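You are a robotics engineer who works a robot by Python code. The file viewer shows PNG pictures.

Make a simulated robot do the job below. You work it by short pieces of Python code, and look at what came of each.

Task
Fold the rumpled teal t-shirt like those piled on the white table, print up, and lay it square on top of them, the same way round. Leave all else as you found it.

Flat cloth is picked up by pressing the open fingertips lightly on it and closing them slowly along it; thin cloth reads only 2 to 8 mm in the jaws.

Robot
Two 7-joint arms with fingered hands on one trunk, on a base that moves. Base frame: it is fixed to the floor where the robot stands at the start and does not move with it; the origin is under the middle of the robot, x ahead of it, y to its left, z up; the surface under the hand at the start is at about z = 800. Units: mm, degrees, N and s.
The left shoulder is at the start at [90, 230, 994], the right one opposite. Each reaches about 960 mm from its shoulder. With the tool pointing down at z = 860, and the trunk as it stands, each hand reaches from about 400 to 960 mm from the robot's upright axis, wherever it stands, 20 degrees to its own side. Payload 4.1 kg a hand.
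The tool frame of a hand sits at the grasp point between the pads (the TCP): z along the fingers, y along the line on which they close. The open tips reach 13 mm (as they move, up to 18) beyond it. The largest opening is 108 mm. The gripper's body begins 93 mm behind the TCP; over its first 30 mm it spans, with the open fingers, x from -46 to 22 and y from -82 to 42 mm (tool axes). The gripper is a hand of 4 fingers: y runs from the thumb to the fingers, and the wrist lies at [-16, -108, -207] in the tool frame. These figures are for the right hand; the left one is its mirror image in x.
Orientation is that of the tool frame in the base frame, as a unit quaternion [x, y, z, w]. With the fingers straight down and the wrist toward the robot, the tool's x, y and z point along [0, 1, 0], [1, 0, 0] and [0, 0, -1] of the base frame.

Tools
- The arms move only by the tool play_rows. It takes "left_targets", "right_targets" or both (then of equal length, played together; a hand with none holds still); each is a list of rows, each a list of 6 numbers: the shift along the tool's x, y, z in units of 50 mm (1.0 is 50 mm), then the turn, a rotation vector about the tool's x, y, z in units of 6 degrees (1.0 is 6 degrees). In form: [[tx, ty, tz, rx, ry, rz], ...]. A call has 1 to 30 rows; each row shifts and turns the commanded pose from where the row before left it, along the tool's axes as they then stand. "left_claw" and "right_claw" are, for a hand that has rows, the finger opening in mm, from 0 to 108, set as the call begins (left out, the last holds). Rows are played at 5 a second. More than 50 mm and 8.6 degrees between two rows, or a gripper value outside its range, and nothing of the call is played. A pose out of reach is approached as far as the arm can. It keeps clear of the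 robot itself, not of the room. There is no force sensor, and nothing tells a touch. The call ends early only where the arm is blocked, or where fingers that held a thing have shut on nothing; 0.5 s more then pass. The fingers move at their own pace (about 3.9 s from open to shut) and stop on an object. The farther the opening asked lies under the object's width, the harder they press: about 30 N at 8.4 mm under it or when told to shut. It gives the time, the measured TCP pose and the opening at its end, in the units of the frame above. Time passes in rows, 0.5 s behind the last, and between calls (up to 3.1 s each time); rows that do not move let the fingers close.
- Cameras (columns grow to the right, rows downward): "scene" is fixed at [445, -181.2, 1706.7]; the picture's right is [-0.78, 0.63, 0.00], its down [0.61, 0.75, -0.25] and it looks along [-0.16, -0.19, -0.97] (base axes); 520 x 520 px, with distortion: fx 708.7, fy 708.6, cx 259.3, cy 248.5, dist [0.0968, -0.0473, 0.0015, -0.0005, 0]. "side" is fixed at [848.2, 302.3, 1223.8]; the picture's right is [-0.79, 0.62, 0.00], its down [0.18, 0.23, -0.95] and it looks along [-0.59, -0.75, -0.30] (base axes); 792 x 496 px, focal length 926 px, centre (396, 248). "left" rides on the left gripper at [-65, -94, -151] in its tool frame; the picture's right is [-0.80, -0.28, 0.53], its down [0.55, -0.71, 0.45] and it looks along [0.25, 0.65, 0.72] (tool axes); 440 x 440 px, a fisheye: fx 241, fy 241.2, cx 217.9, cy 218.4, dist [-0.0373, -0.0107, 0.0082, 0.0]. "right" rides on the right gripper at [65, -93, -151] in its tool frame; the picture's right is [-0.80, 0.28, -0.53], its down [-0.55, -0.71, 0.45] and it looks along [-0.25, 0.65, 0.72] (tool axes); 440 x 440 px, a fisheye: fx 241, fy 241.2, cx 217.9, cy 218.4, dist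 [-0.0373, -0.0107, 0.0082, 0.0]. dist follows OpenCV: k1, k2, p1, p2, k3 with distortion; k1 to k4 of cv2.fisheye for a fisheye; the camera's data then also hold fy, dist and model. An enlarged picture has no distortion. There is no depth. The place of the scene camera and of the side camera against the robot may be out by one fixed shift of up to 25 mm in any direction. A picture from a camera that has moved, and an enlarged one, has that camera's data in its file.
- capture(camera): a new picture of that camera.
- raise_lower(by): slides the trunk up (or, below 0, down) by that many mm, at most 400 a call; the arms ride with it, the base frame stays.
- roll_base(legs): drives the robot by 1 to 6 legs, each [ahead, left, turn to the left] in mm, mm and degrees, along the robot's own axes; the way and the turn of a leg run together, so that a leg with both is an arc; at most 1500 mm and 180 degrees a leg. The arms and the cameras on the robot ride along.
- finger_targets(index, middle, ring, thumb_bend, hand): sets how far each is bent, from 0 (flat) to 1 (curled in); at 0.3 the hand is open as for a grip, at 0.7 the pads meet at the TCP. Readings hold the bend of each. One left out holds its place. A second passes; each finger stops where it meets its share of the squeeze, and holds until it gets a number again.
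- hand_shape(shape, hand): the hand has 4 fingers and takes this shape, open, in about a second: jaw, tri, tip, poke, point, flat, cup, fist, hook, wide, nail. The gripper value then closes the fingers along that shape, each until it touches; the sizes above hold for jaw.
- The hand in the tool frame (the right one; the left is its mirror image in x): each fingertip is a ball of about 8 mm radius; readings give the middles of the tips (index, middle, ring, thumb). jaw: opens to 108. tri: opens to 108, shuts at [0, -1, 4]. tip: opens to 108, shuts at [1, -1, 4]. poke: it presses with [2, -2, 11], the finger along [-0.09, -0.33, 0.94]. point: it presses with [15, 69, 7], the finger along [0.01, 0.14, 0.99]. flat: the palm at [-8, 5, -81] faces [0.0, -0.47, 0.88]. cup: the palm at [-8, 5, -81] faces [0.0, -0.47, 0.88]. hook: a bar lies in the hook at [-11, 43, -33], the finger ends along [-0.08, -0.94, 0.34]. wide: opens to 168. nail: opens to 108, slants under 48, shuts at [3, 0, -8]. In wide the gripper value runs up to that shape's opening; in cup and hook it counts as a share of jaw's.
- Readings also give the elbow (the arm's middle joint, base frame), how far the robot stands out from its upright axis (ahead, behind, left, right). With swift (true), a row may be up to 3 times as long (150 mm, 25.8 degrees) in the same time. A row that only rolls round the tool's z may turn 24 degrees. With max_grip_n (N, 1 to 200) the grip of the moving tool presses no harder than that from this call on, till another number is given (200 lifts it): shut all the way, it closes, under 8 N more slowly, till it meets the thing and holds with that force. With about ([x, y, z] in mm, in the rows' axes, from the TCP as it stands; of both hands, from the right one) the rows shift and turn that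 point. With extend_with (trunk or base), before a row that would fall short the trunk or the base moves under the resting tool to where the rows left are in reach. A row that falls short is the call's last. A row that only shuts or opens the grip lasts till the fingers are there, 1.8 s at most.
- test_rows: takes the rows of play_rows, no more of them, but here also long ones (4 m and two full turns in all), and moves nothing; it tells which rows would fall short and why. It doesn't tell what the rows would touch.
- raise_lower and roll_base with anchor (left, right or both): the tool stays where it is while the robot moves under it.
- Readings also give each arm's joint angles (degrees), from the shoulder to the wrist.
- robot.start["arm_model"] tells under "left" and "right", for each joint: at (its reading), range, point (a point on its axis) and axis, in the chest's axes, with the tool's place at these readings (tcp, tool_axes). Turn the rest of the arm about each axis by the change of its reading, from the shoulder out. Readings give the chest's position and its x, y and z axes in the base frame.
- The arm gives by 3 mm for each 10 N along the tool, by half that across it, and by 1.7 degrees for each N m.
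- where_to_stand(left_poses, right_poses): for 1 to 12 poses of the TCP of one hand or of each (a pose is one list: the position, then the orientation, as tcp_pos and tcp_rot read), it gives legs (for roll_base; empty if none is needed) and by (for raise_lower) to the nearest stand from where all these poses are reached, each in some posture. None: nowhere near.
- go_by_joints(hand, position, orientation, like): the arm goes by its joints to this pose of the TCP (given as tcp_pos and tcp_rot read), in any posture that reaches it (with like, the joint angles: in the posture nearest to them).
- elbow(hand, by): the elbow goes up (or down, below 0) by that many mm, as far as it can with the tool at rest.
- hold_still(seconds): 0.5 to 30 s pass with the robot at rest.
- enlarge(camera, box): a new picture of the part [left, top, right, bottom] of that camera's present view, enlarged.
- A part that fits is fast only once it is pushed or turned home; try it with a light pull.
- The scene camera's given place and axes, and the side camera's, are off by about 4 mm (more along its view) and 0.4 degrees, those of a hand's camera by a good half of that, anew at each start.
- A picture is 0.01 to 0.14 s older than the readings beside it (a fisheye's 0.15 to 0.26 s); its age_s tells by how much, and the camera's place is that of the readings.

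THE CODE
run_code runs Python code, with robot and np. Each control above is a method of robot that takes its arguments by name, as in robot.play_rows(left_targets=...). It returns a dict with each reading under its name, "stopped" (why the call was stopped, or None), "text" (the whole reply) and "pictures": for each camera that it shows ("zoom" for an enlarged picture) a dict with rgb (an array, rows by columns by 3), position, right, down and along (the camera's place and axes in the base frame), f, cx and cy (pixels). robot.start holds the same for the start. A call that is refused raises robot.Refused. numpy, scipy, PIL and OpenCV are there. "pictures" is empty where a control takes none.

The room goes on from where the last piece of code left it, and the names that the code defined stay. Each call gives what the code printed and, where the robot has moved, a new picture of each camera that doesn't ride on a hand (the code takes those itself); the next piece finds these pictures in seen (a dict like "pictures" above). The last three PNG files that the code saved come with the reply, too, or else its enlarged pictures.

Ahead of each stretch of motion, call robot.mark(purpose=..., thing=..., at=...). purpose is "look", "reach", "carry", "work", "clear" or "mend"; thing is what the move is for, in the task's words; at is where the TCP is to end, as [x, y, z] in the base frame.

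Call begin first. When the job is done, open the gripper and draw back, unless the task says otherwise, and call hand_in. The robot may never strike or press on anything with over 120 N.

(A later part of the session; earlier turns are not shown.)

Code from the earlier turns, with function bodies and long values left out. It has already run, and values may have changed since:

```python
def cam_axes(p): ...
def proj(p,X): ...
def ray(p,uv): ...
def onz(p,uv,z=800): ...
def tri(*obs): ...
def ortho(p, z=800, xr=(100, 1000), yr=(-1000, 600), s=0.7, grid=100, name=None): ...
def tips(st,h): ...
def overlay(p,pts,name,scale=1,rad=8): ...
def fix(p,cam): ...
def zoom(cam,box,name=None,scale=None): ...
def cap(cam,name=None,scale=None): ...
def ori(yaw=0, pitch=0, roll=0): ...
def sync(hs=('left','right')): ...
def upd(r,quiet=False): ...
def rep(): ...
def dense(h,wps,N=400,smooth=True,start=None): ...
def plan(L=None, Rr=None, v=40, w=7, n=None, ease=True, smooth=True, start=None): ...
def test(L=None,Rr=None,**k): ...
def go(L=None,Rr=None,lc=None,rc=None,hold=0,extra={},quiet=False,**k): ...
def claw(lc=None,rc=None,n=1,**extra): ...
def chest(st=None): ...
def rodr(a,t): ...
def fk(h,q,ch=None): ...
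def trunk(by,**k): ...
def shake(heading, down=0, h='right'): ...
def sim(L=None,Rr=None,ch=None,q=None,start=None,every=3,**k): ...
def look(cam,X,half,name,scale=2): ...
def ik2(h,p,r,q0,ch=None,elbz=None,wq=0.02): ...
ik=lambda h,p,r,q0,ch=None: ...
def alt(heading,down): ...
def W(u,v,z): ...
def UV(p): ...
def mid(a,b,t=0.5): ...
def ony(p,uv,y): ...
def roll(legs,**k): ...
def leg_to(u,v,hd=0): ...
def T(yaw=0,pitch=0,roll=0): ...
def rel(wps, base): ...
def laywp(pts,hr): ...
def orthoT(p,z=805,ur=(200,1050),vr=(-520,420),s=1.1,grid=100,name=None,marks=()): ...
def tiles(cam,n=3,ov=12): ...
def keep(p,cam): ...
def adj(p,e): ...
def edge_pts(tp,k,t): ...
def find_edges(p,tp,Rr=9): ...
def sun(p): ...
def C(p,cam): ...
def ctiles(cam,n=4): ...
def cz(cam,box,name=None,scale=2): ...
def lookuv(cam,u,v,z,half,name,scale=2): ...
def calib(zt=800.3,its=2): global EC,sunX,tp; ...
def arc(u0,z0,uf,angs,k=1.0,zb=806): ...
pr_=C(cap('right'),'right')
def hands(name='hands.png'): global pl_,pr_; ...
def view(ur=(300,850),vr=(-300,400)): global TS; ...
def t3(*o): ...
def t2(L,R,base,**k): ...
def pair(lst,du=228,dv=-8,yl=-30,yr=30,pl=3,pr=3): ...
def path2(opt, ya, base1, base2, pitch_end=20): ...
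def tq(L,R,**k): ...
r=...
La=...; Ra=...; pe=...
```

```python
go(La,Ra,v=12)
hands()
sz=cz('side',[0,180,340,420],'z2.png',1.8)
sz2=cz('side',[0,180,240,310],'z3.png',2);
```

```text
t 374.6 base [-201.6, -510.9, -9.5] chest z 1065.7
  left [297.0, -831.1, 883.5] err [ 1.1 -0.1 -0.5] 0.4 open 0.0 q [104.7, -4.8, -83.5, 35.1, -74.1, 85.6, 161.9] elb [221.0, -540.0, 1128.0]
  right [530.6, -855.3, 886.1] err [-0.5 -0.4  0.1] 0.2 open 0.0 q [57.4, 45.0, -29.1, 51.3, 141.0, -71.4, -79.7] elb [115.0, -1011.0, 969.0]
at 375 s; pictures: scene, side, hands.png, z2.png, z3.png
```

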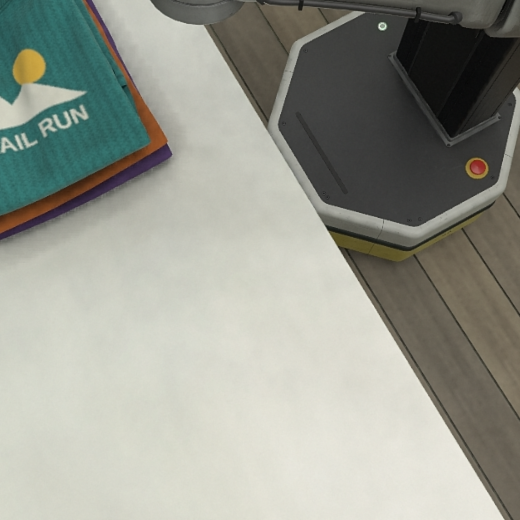

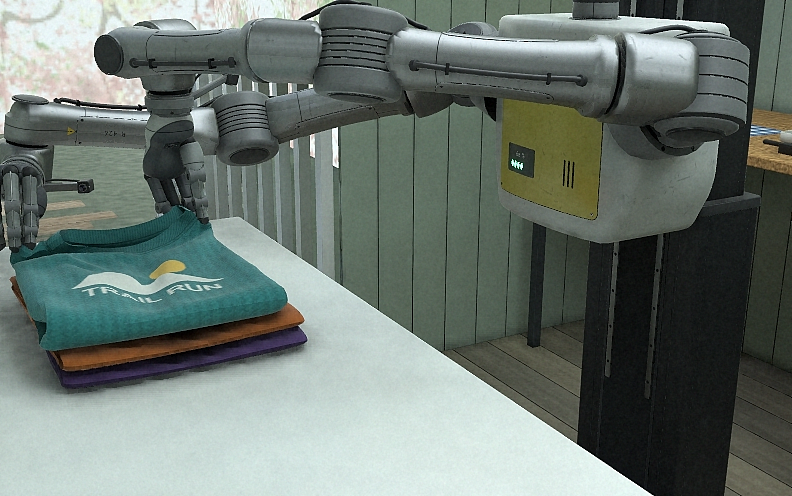

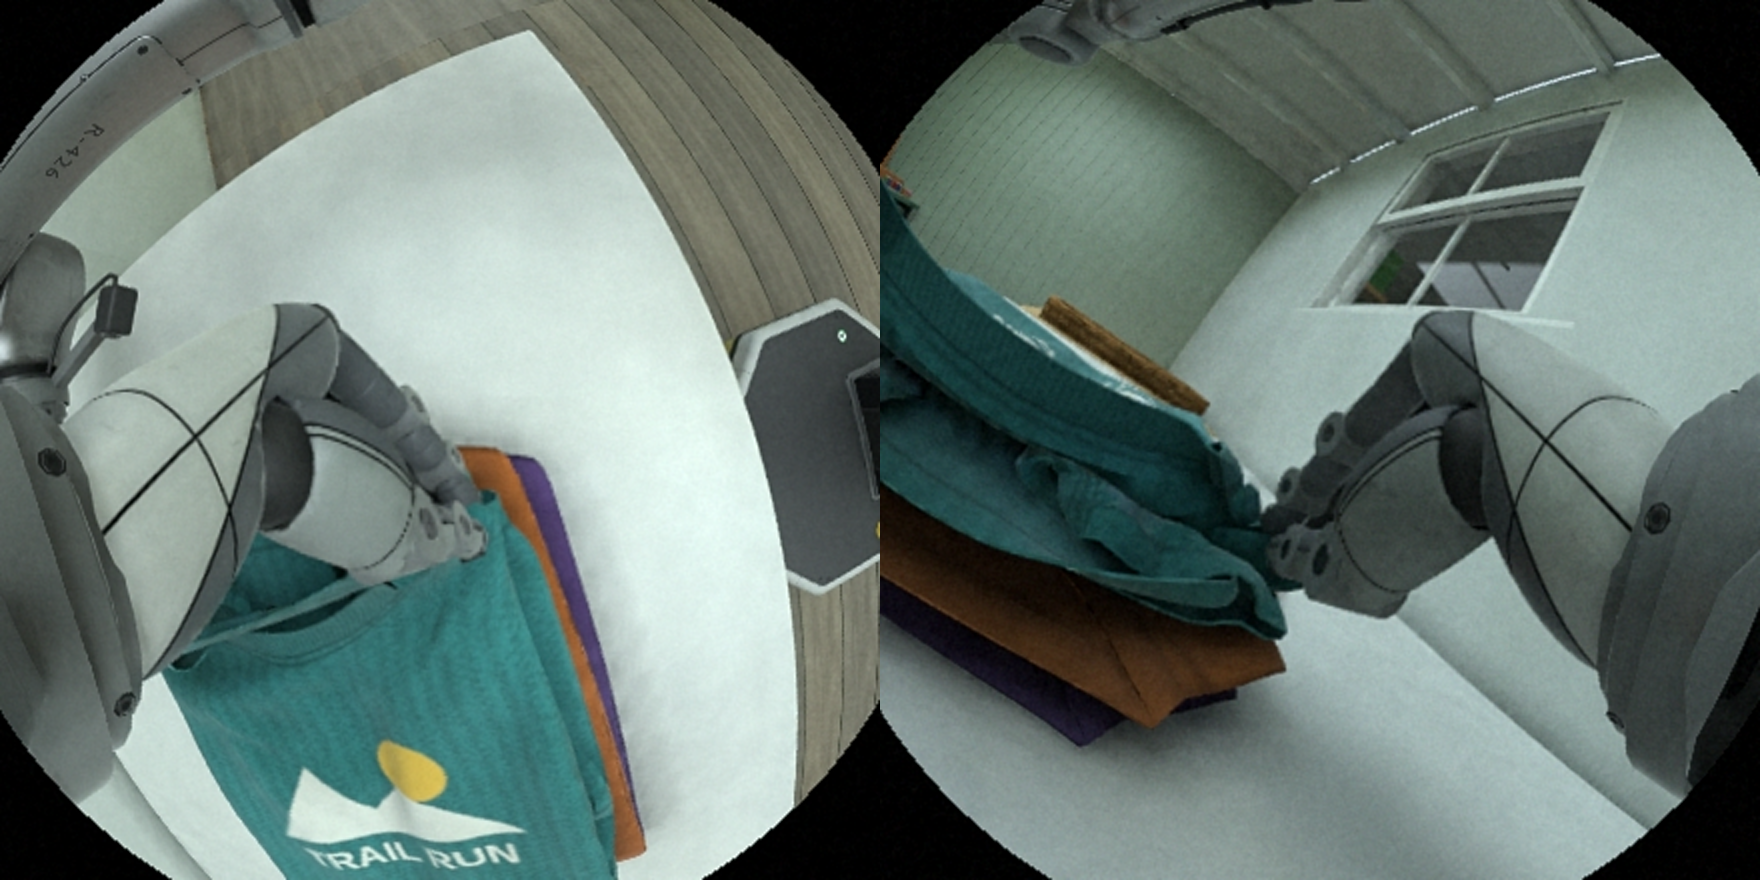

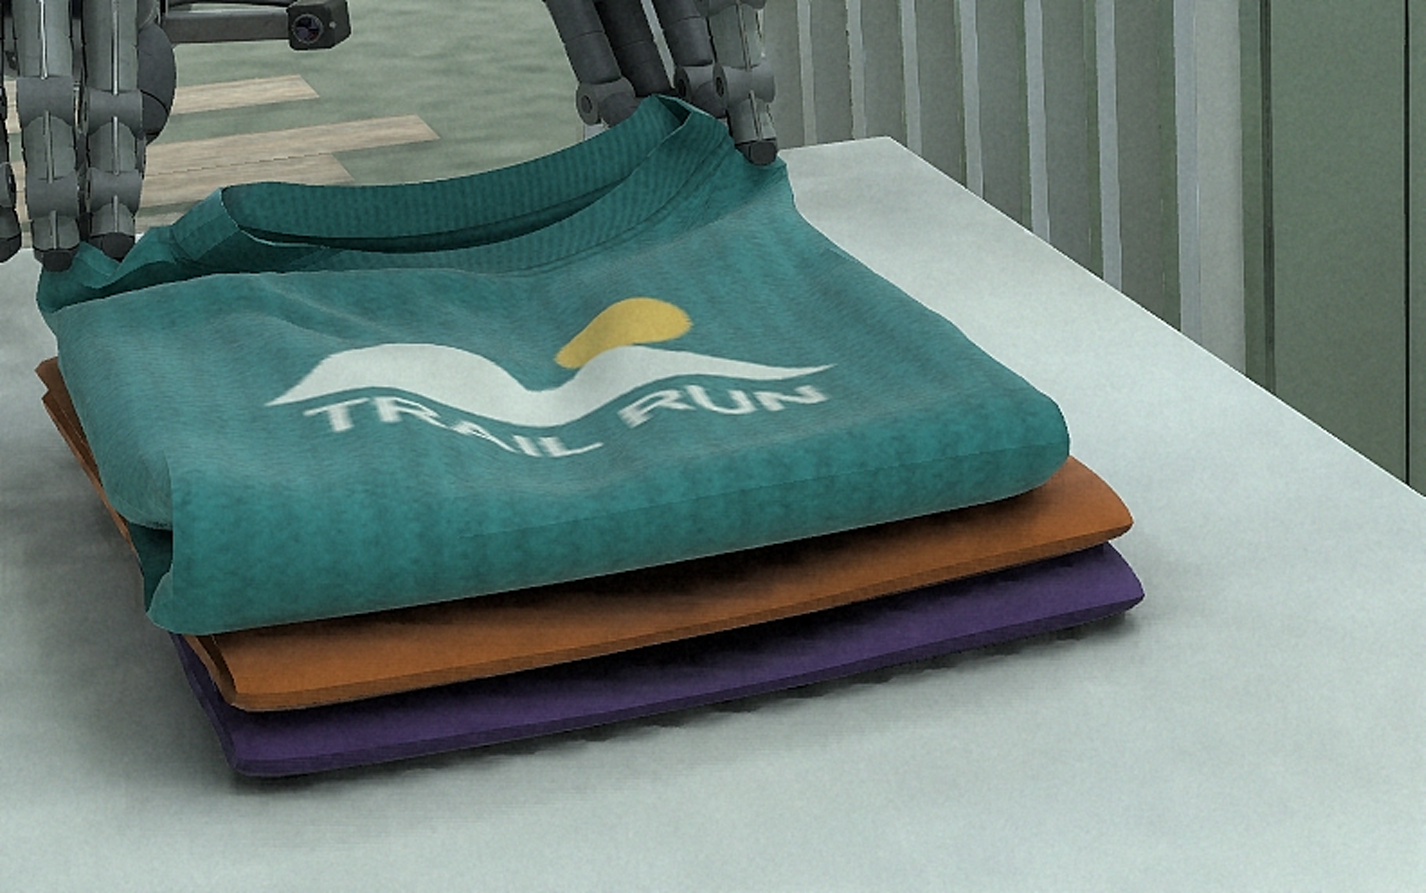

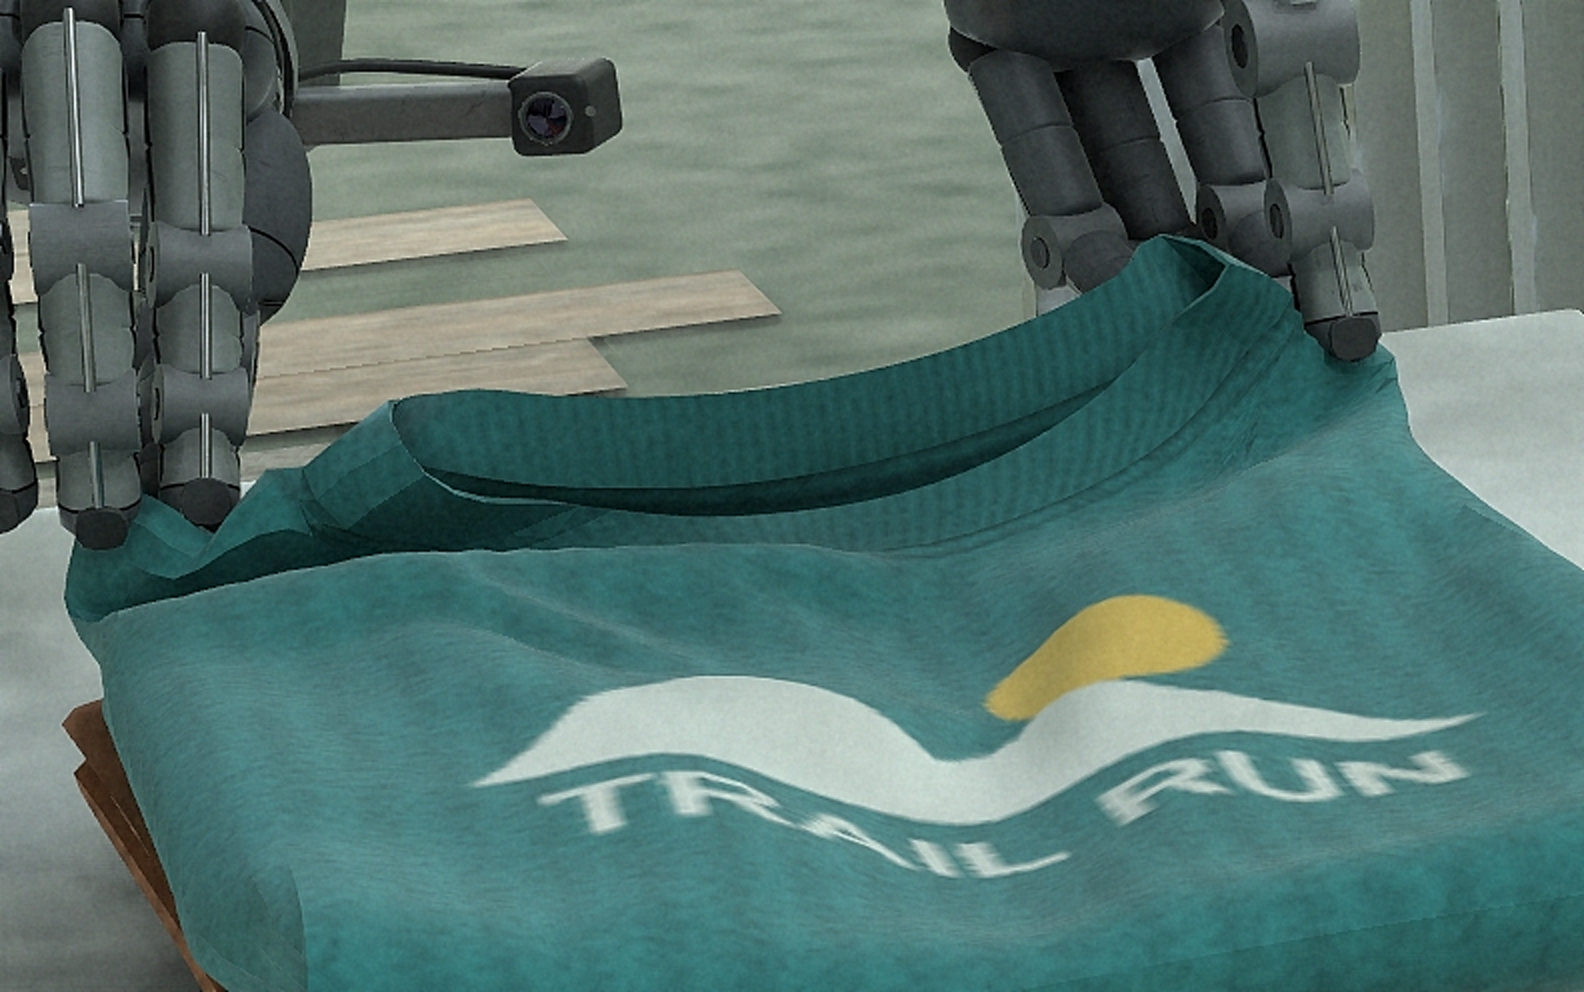

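```python
La=[(W(425,-774,880),T(-78,-36))]; Ra=[(W(661,-774,882),T(76,50))]
Lb=[(W(422,-782,915),T(-76,-30)),(W(418,-770,965),T(-70,-18))]
Rb=[(W(660,-800,905),T(75,46)),(W(655,-815,960),T(70,30))]
t=tq(La+Lb,Ra+Rb,v=20); print(t)
if 'every row' in t:
    go(La,Ra,n=2,ease=False,quiet=True)
    sz=cz('side',[0,180,340,420],'z1.png',1.3)
    robot.mark(purpose='clear',thing='teal t-shirt: let go of the shoulders',at=[float(x) for x in Lb[-1][0]])
    claw(lc=32,rc=32,n=6)
    go(Lb,Rb,v=22)
    hands()
    sz=cz('side',[0,180,340,420],'z2.png',1.8)
```

```text
every row is in reach
t 378.4 base [-201.6, -510.9, -9.5] chest z 1065.7
  left [296.9, -832.0, 879.6] err [ 1.1 -0.  -0.4] 0.4 open 32.8 q [104.4, -5.1, -83.6, 34.8, -74.2, 85.3, 161.8] elb [221.0, -541.0, 1125.0]
  right [528.8, -870.4, 881.7] err [ 0.1 -0.7 -0.3] 0.2 open 32.0 q [57.8, 44.8, -28.1, 47.9, 140.5, -74.3, -80.9] elb [117.0, -1010.0, 971.0]
t 380.8 base [-201.6, -510.9, -9.5] chest z 1066.6
  left [289.6, -826.7, 965.0] err [0.1 0.2 0. ] 0.3 open 32.6 q [119.6, 13.5, -102.1, 63.4, -48.2, 57.1, 173.2] elb [236.0, -458.0, 1255.0]
  right [516.0, -909.1, 960.8] err [-0.3  0.1  0.8] 0.2 open 32.0 q [66.1, 57.8, -39.4, 64.8, 129.6, -66.8, -58.4] elb [91.0, -1054.0, 1052.0]
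at 381 s; pictures: scene, side, z1.png, hands.png, z2.png
```

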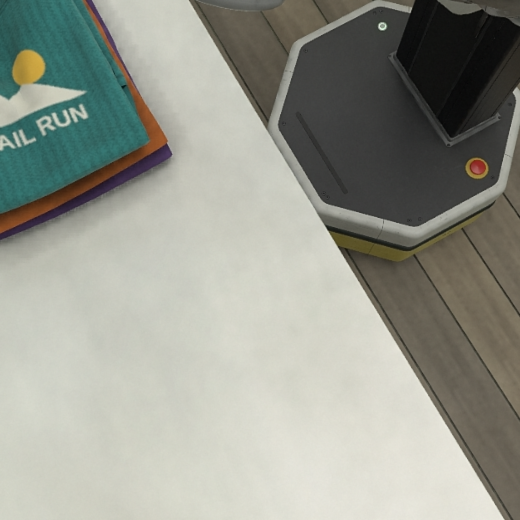

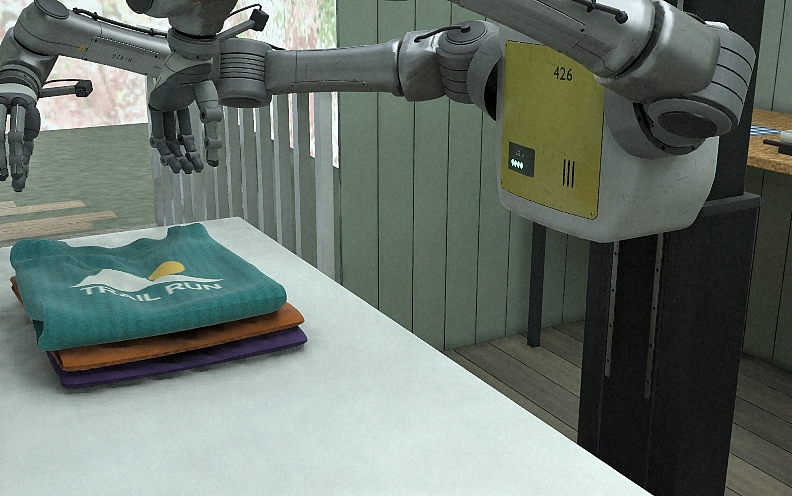

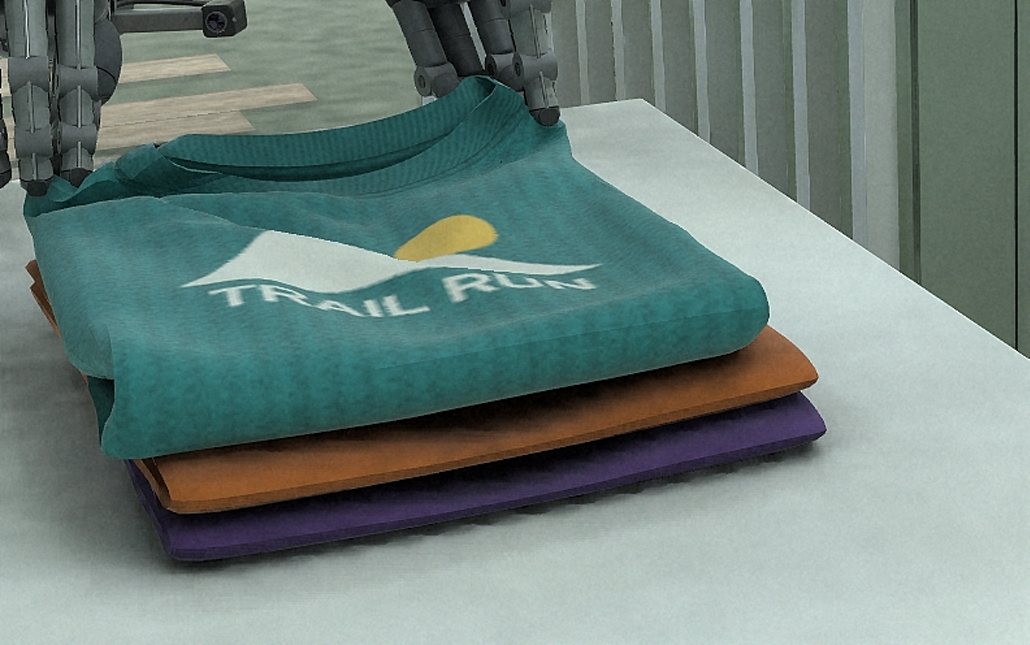

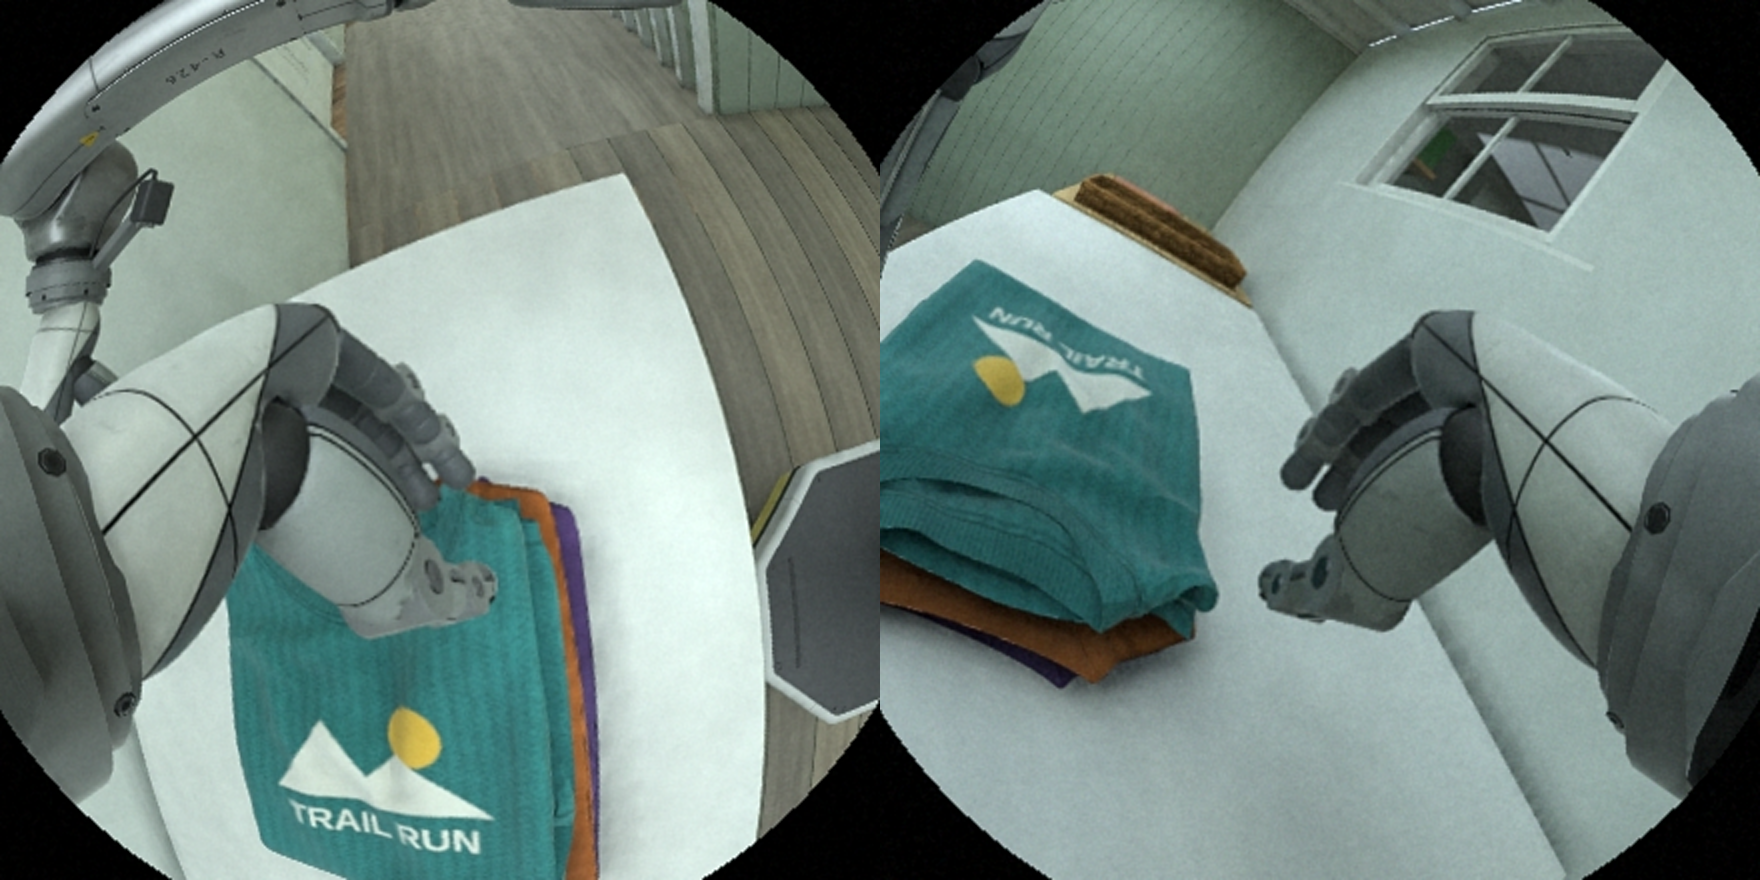

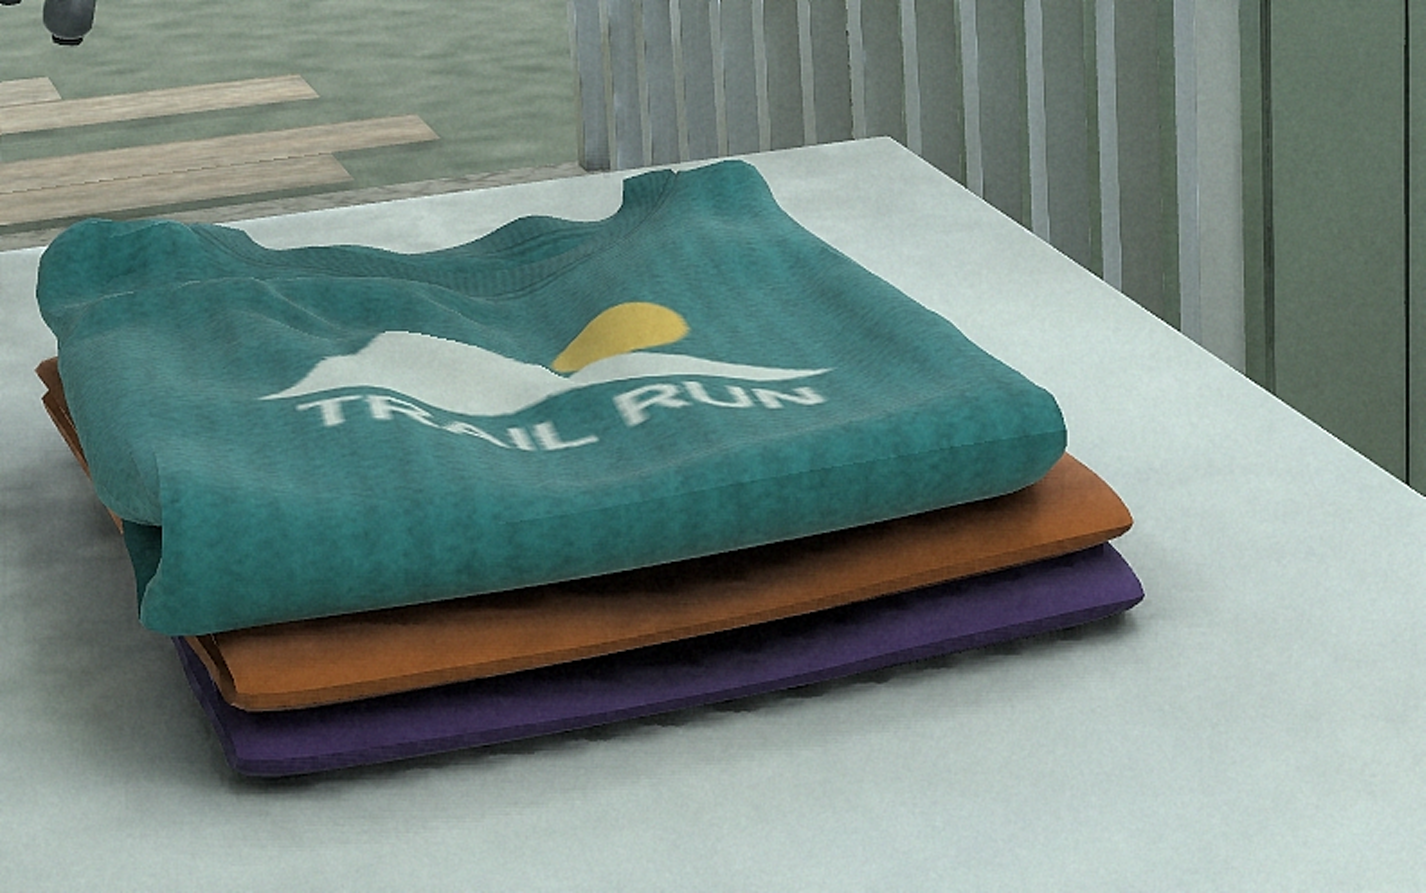

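```python
rz=cz('right',[0,115,220,355],'z1.png',2)
lz=cz('left',[100,220,320,440],'z3.png',2)
sc=cz('scene',[0,0,240,240],'z4.png',1.8)
```

```text
at 381 s; pictures: z1.png, z3.png, z4.png
```

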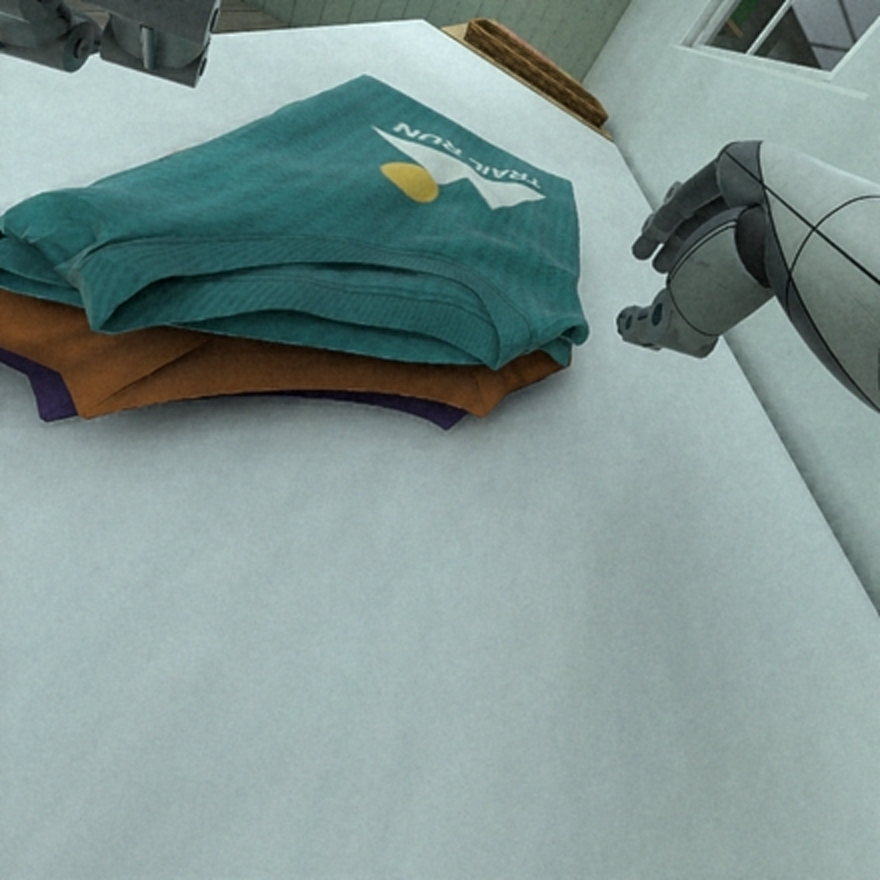

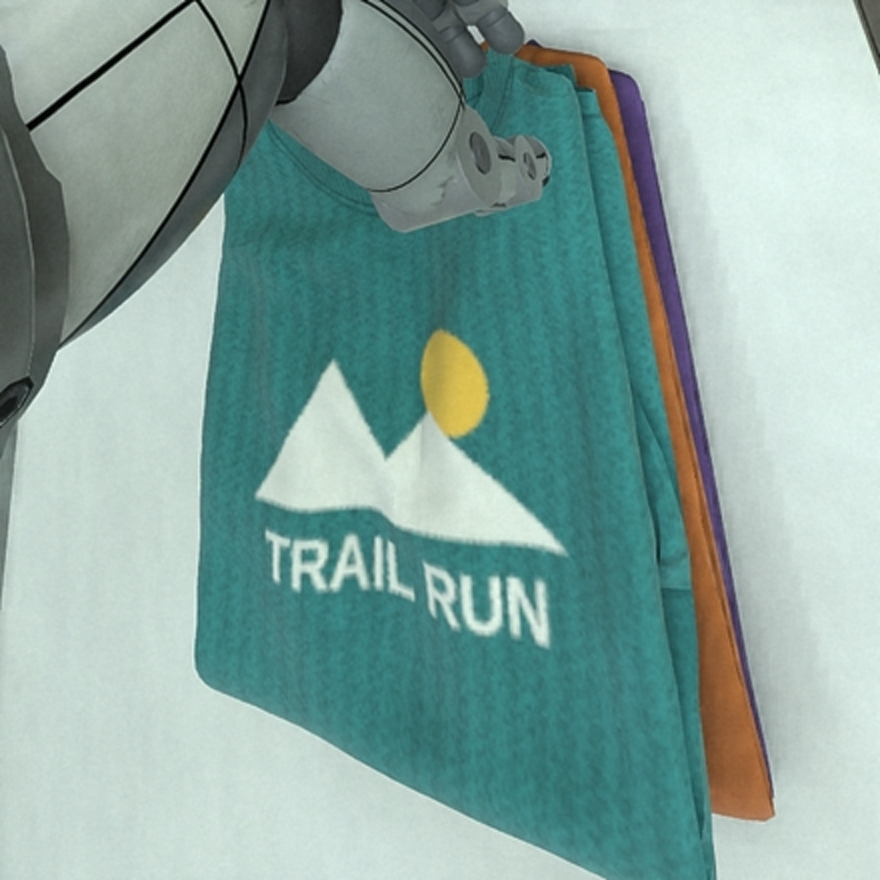

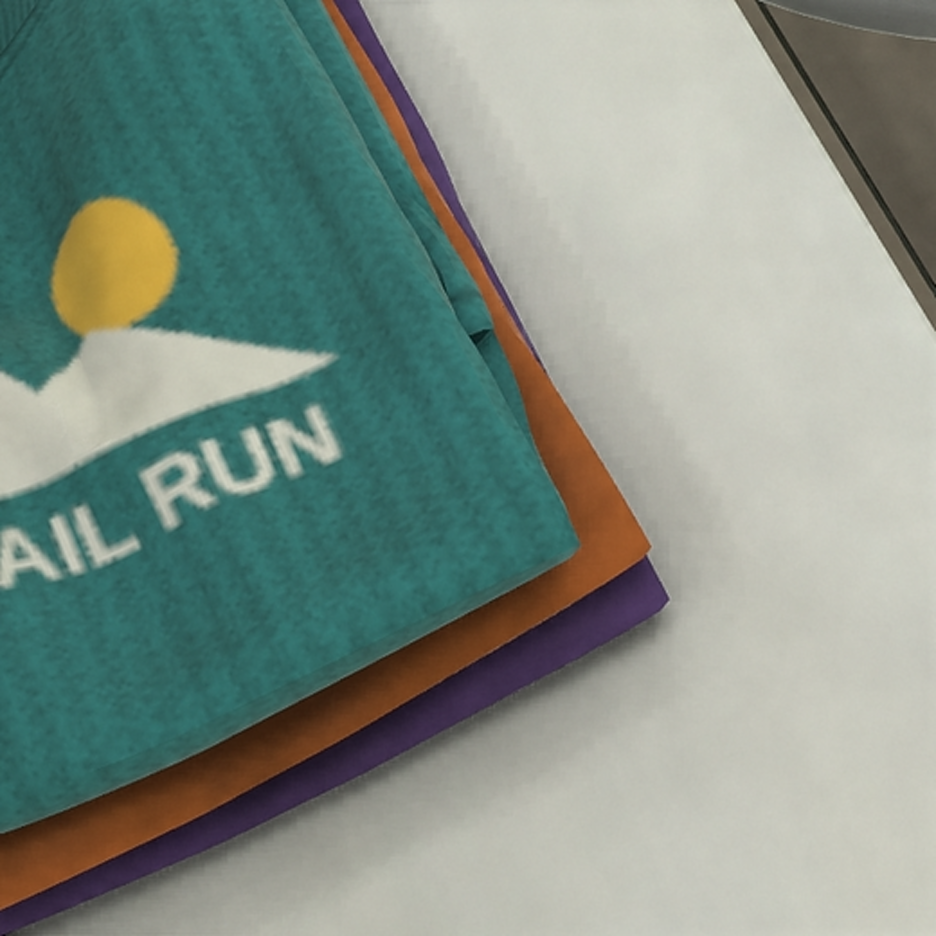

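```python
print('print near',t3((sz,(832,370)),(lz,(568,555)),(sc,(337,357)),(rz,(372,126))))
print('print far',t3((sz,(260,398)),(lz,(255,498)),(rz,(546,198))))
print('peak',t3((sz,(385,331)),(lz,(333,360)),(rz,(494,209))))
print('valley',t3((lz,(387,461)),(sc,(38,392)),(rz,(468,177))))
print('sun top',t3((sz,(640,302)),(lz,(443,329)),(sc,(110,197))))
print('N',t3((sz,(822,405)),(lz,(548,647)),(sc,(340,455))))
print('T',t3((sz,(330,425)),(lz,(277,590))))
print('fold near',t3((sz,(1066,440)),(sc,(578,547))))
print('fold far',t3((sz,(160,480)),(lz,(203,680)),(rz,(571,181))))
print('far shoulder',t3((sz,(38,275)),(rz,(589,333))))
print('near shoulder',t3((sz,(745,163)),(lz,(570,82)),(rz,(3,222))))
print('near neck',t3((sz,(626,178)),(rz,(95,330))))
print('orange near',t3((sz,(1133,520)),(sc,(650,548)),(lz,(773,815))))
print('purple near',t3((sz,(1143,597)),(sc,(668,600))))
for z in (850,860,870): print(z,'far neck',UV(onz(rz,(498,368),z)).round())
print('orange neck',UV(onz(rz,(485,417),823)).round(),UV(onz(rz,(80,417),823)).round())
```

```text
print near (array([ 459.8, -570.2,  860.5]), array([1.7, 1.8, 2. , 3.5]))
print far (array([ 636.1, -584.4,  876.8]), array([1.7, 1.3, 2.5]))
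peak (array([ 583.1, -650. ,  870.8]), array([1.1, 2.3, 1.3]))
valley (array([ 551.1, -602.5,  867.2]), array([0.8, 2. , 2.6]))
sun top (array([ 501. , -661.2,  865.7]), array([4.1, 7.9, 4.5]))
N (array([ 473.4, -537.2,  862.5]), array([1.3, 0.3, 1.1]))
T (array([ 620.5, -545.7,  878.3]), array([1.5, 1.5]))
fold near (array([ 419.9, -468.7,  864.2]), array([0.6, 0.6]))
fold far (array([ 674.7, -503.5,  882.3]), array([3.4, 4.7, 3.4]))
far shoulder (array([ 674.8, -776.3,  869.6]), array([1., 1.]))
near shoulder (array([ 420.1, -782. ,  869.8]), array([4.4, 5.3, 5.2]))
near neck (array([ 462.1, -815.5,  863.1]), array([4.5, 4.5]))
orange near (array([ 396.3, -473.4,  830.2]), array([1.8, 2. , 1.3]))
purple near (array([ 398.8, -460. ,  811.5]), array([1.2, 1.2]))
850 far neck [ 613. -804.  850.]
860 far neck [ 609. -811.  860.]
870 far neck [ 606. -818.  870.]
orange neck [ 618. -821.  823.] [ 471. -826.  823.]
at 381 s; pictures: none, as the robot has not moved
```

```python
for ul,ur in ((360,400),(390,430),(410,470)):
    Lb=[(W(405,-680,1010),T(-58,-8)),(W(ul,-480,1030),T(-35,0))]
    Rb=[(W(560,-870,1005),T(52,18)),(W(ur,-900,1020),T(20,5))]
    t=tq(Lb,Rb,v=40); print(ul,ur,t[:160])
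    if 'every row' in t: break
if 'every row' in t:
    robot.mark(purpose='clear',thing='draw back from the folded teal t-shirt',at=[float(x) for x in Rb[-1][0]])
    go(Lb,Rb,lc=80,rc=80,v=40)
    hands()
    sz=cz('side',[0,180,340,420],'z2.png',1.8)
```

```text
360 400 left hand would fall short: row 8, 9, 10 (row 8: joint 3, 7 at its end (1 is at the shoulder); short by 11.0 mm and 2.0 degrees; another posture of the arm reac
390 430 left hand would fall short: row 9, 10 (row 9: joint 3, 7 at its end (1 is at the shoulder); short by 37.0 mm and 5.0 degrees; another posture of the arm reaches
410 470 left hand would fall short: row 9, 10 (row 9: joint 3, 7 at its end (1 is at the shoulder); short by 32.0 mm and 4.0 degrees; another posture of the arm reaches
at 381 s; pictures: scene, side
```

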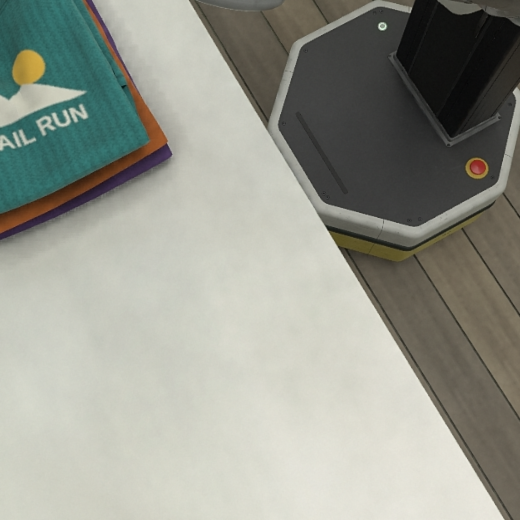

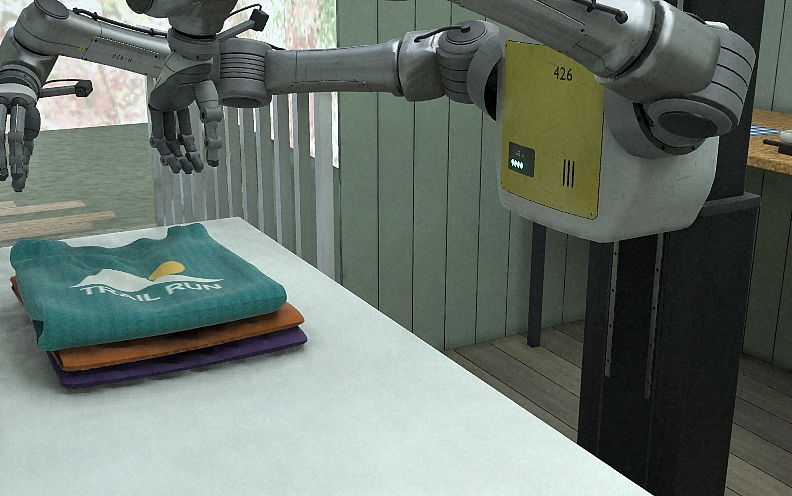

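```python
for yl in (-60,-68,-75):
    Lb=[(W(395,-670,1005),T(-70,-6)),(W(340,-480,1020),T(yl,8))]
    Rb=[(W(560,-870,1005),T(52,18)),(W(410,-900,1020),T(20,5))]
    t=tq(Lb,Rb,v=40); print(yl,t[:160])
    if 'every row' in t: break
if 'every row' in t:
    robot.mark(purpose='clear',thing='draw back from the folded teal t-shirt',at=[float(x) for x in Rb[-1][0]])
    go(Lb,Rb,lc=80,rc=80,v=40)
    hands()
    sz=cz('side',[0,180,340,420],'z2.png',1.8)
    orthoT([pr_],z=862,ur=(340,740),vr=(-880,-400),s=2,grid=50,name='o2.png')
```

```text
-60 every row is in reach
t 383.3 base [-201.6, -510.9, -9.6] chest z 1065.5
  left [258.6, -527.7, 1020.2] err [-0.3  0.5  0.2] 0.3 open 82.6 q [141.1, 69.2, -136.0, 127.7, -43.6, 12.2, 163.3] elb [129.0, -110.0, 1362.0]
  right [260.7, -954.6, 1020.8] err [-0.1 -0.6  0.8] 0.3 open 77.8 q [67.8, 107.4, -54.3, 135.3, 88.4, -50.3, 35.3] elb [-182.0, -1120.0, 1200.0]
at 383 s; pictures: scene, side, hands.png, z2.png, o2.png
```

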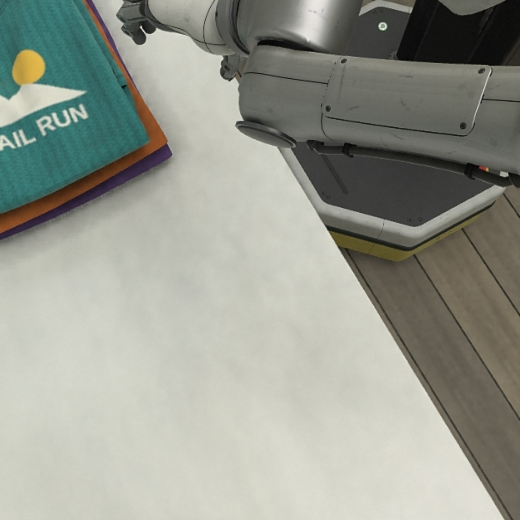

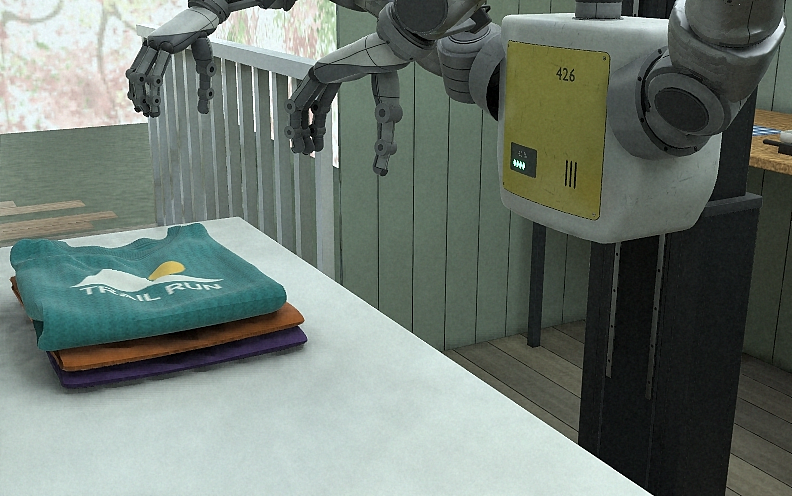

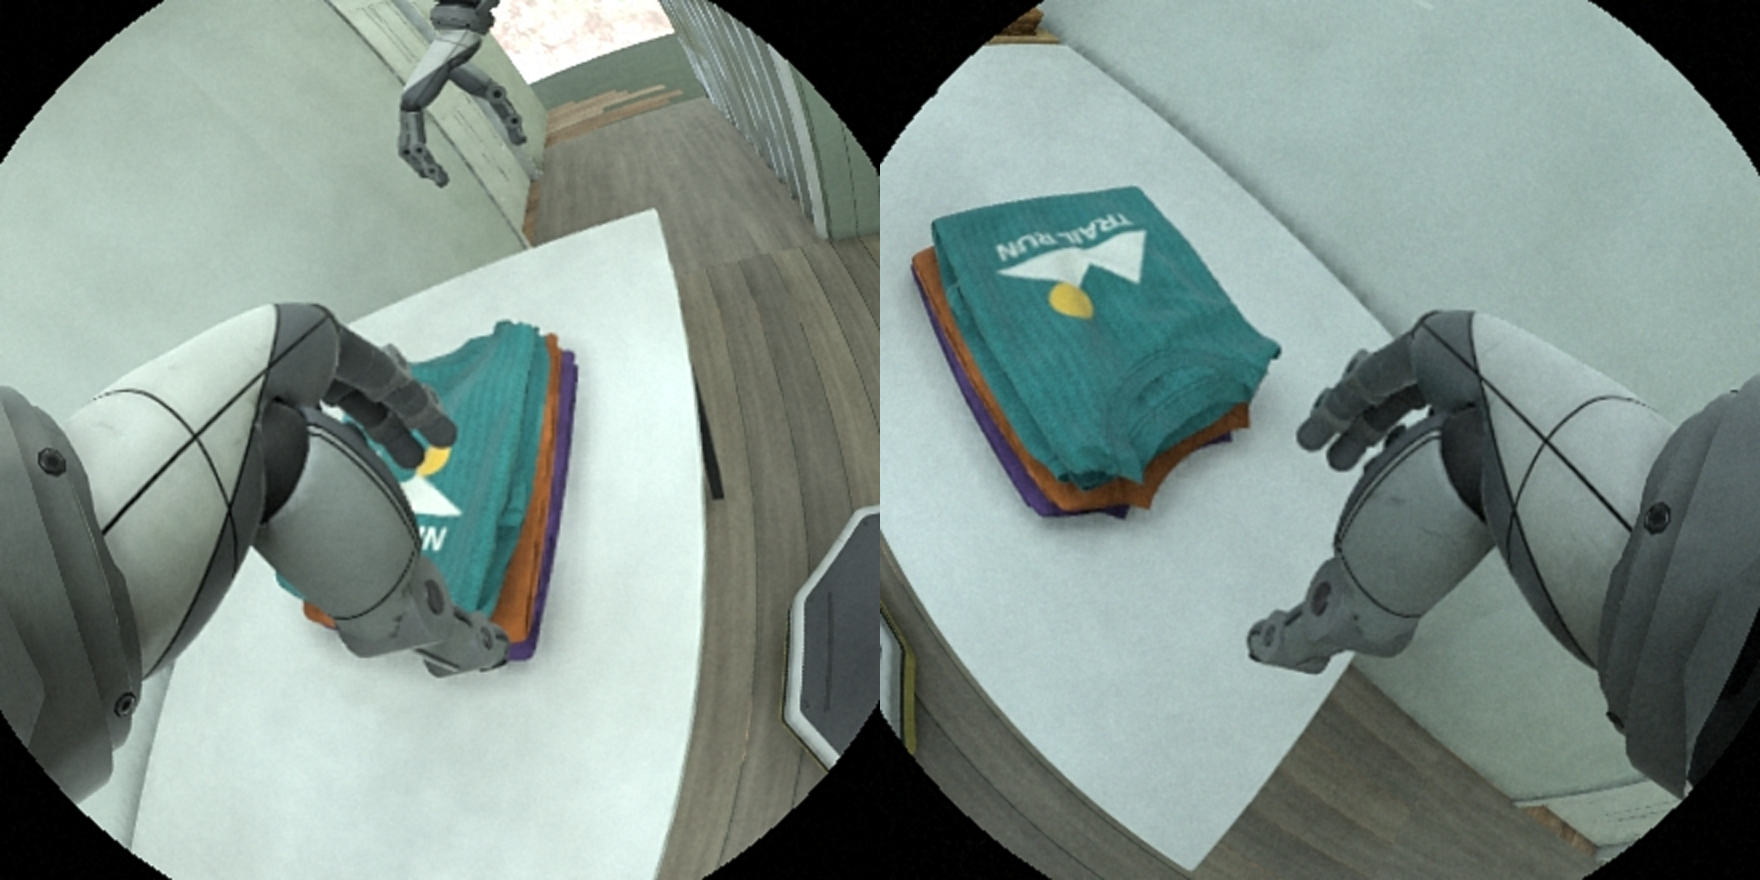

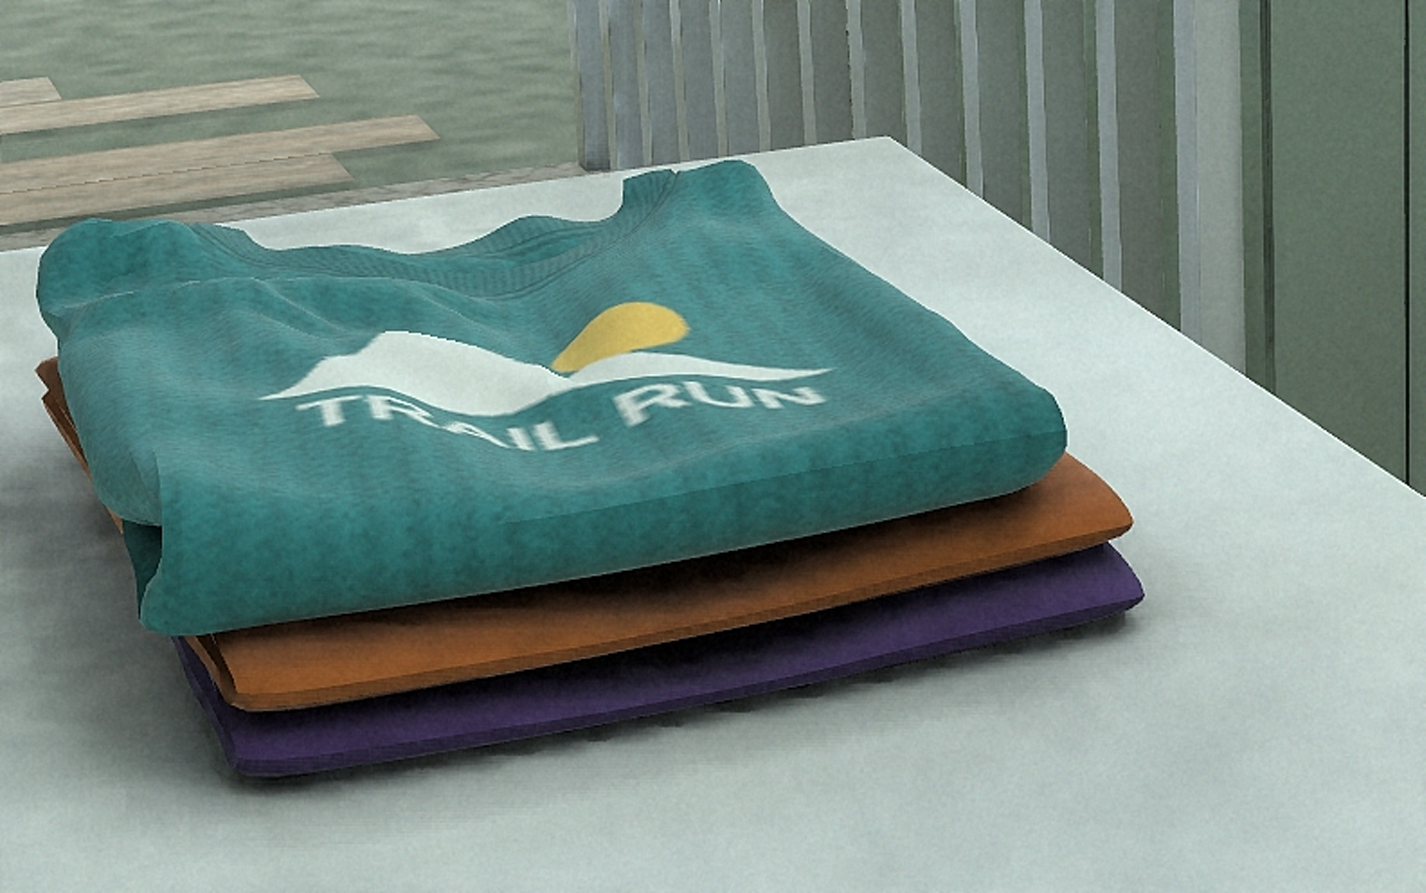

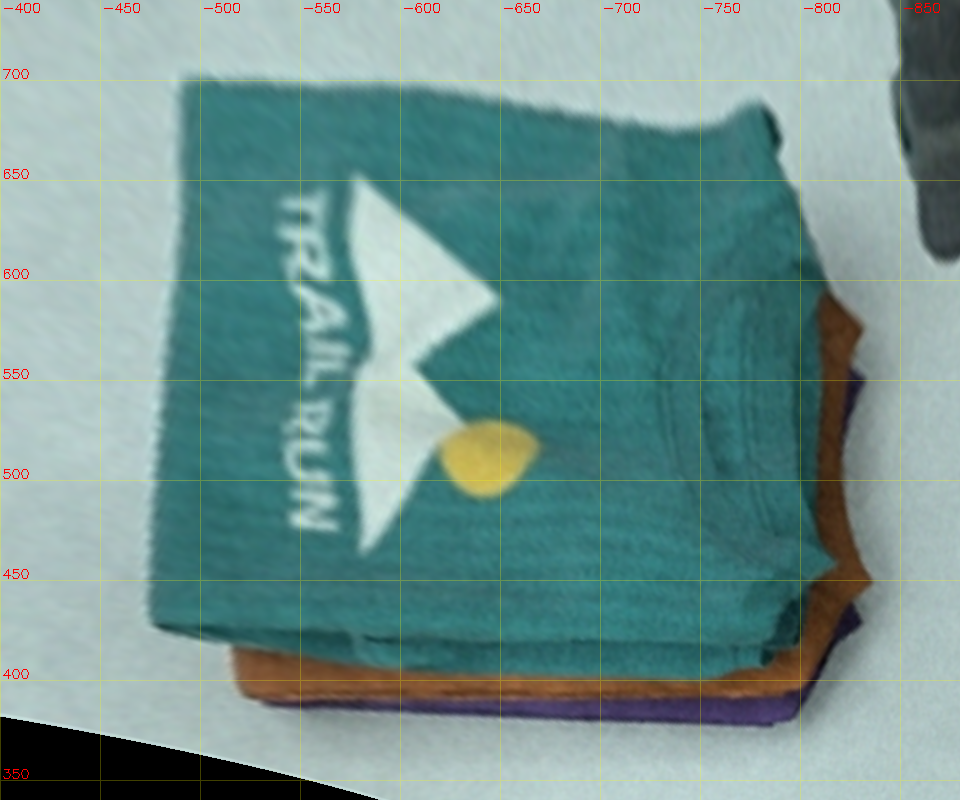

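Request:
hand_in()

```text
Handed in.
```

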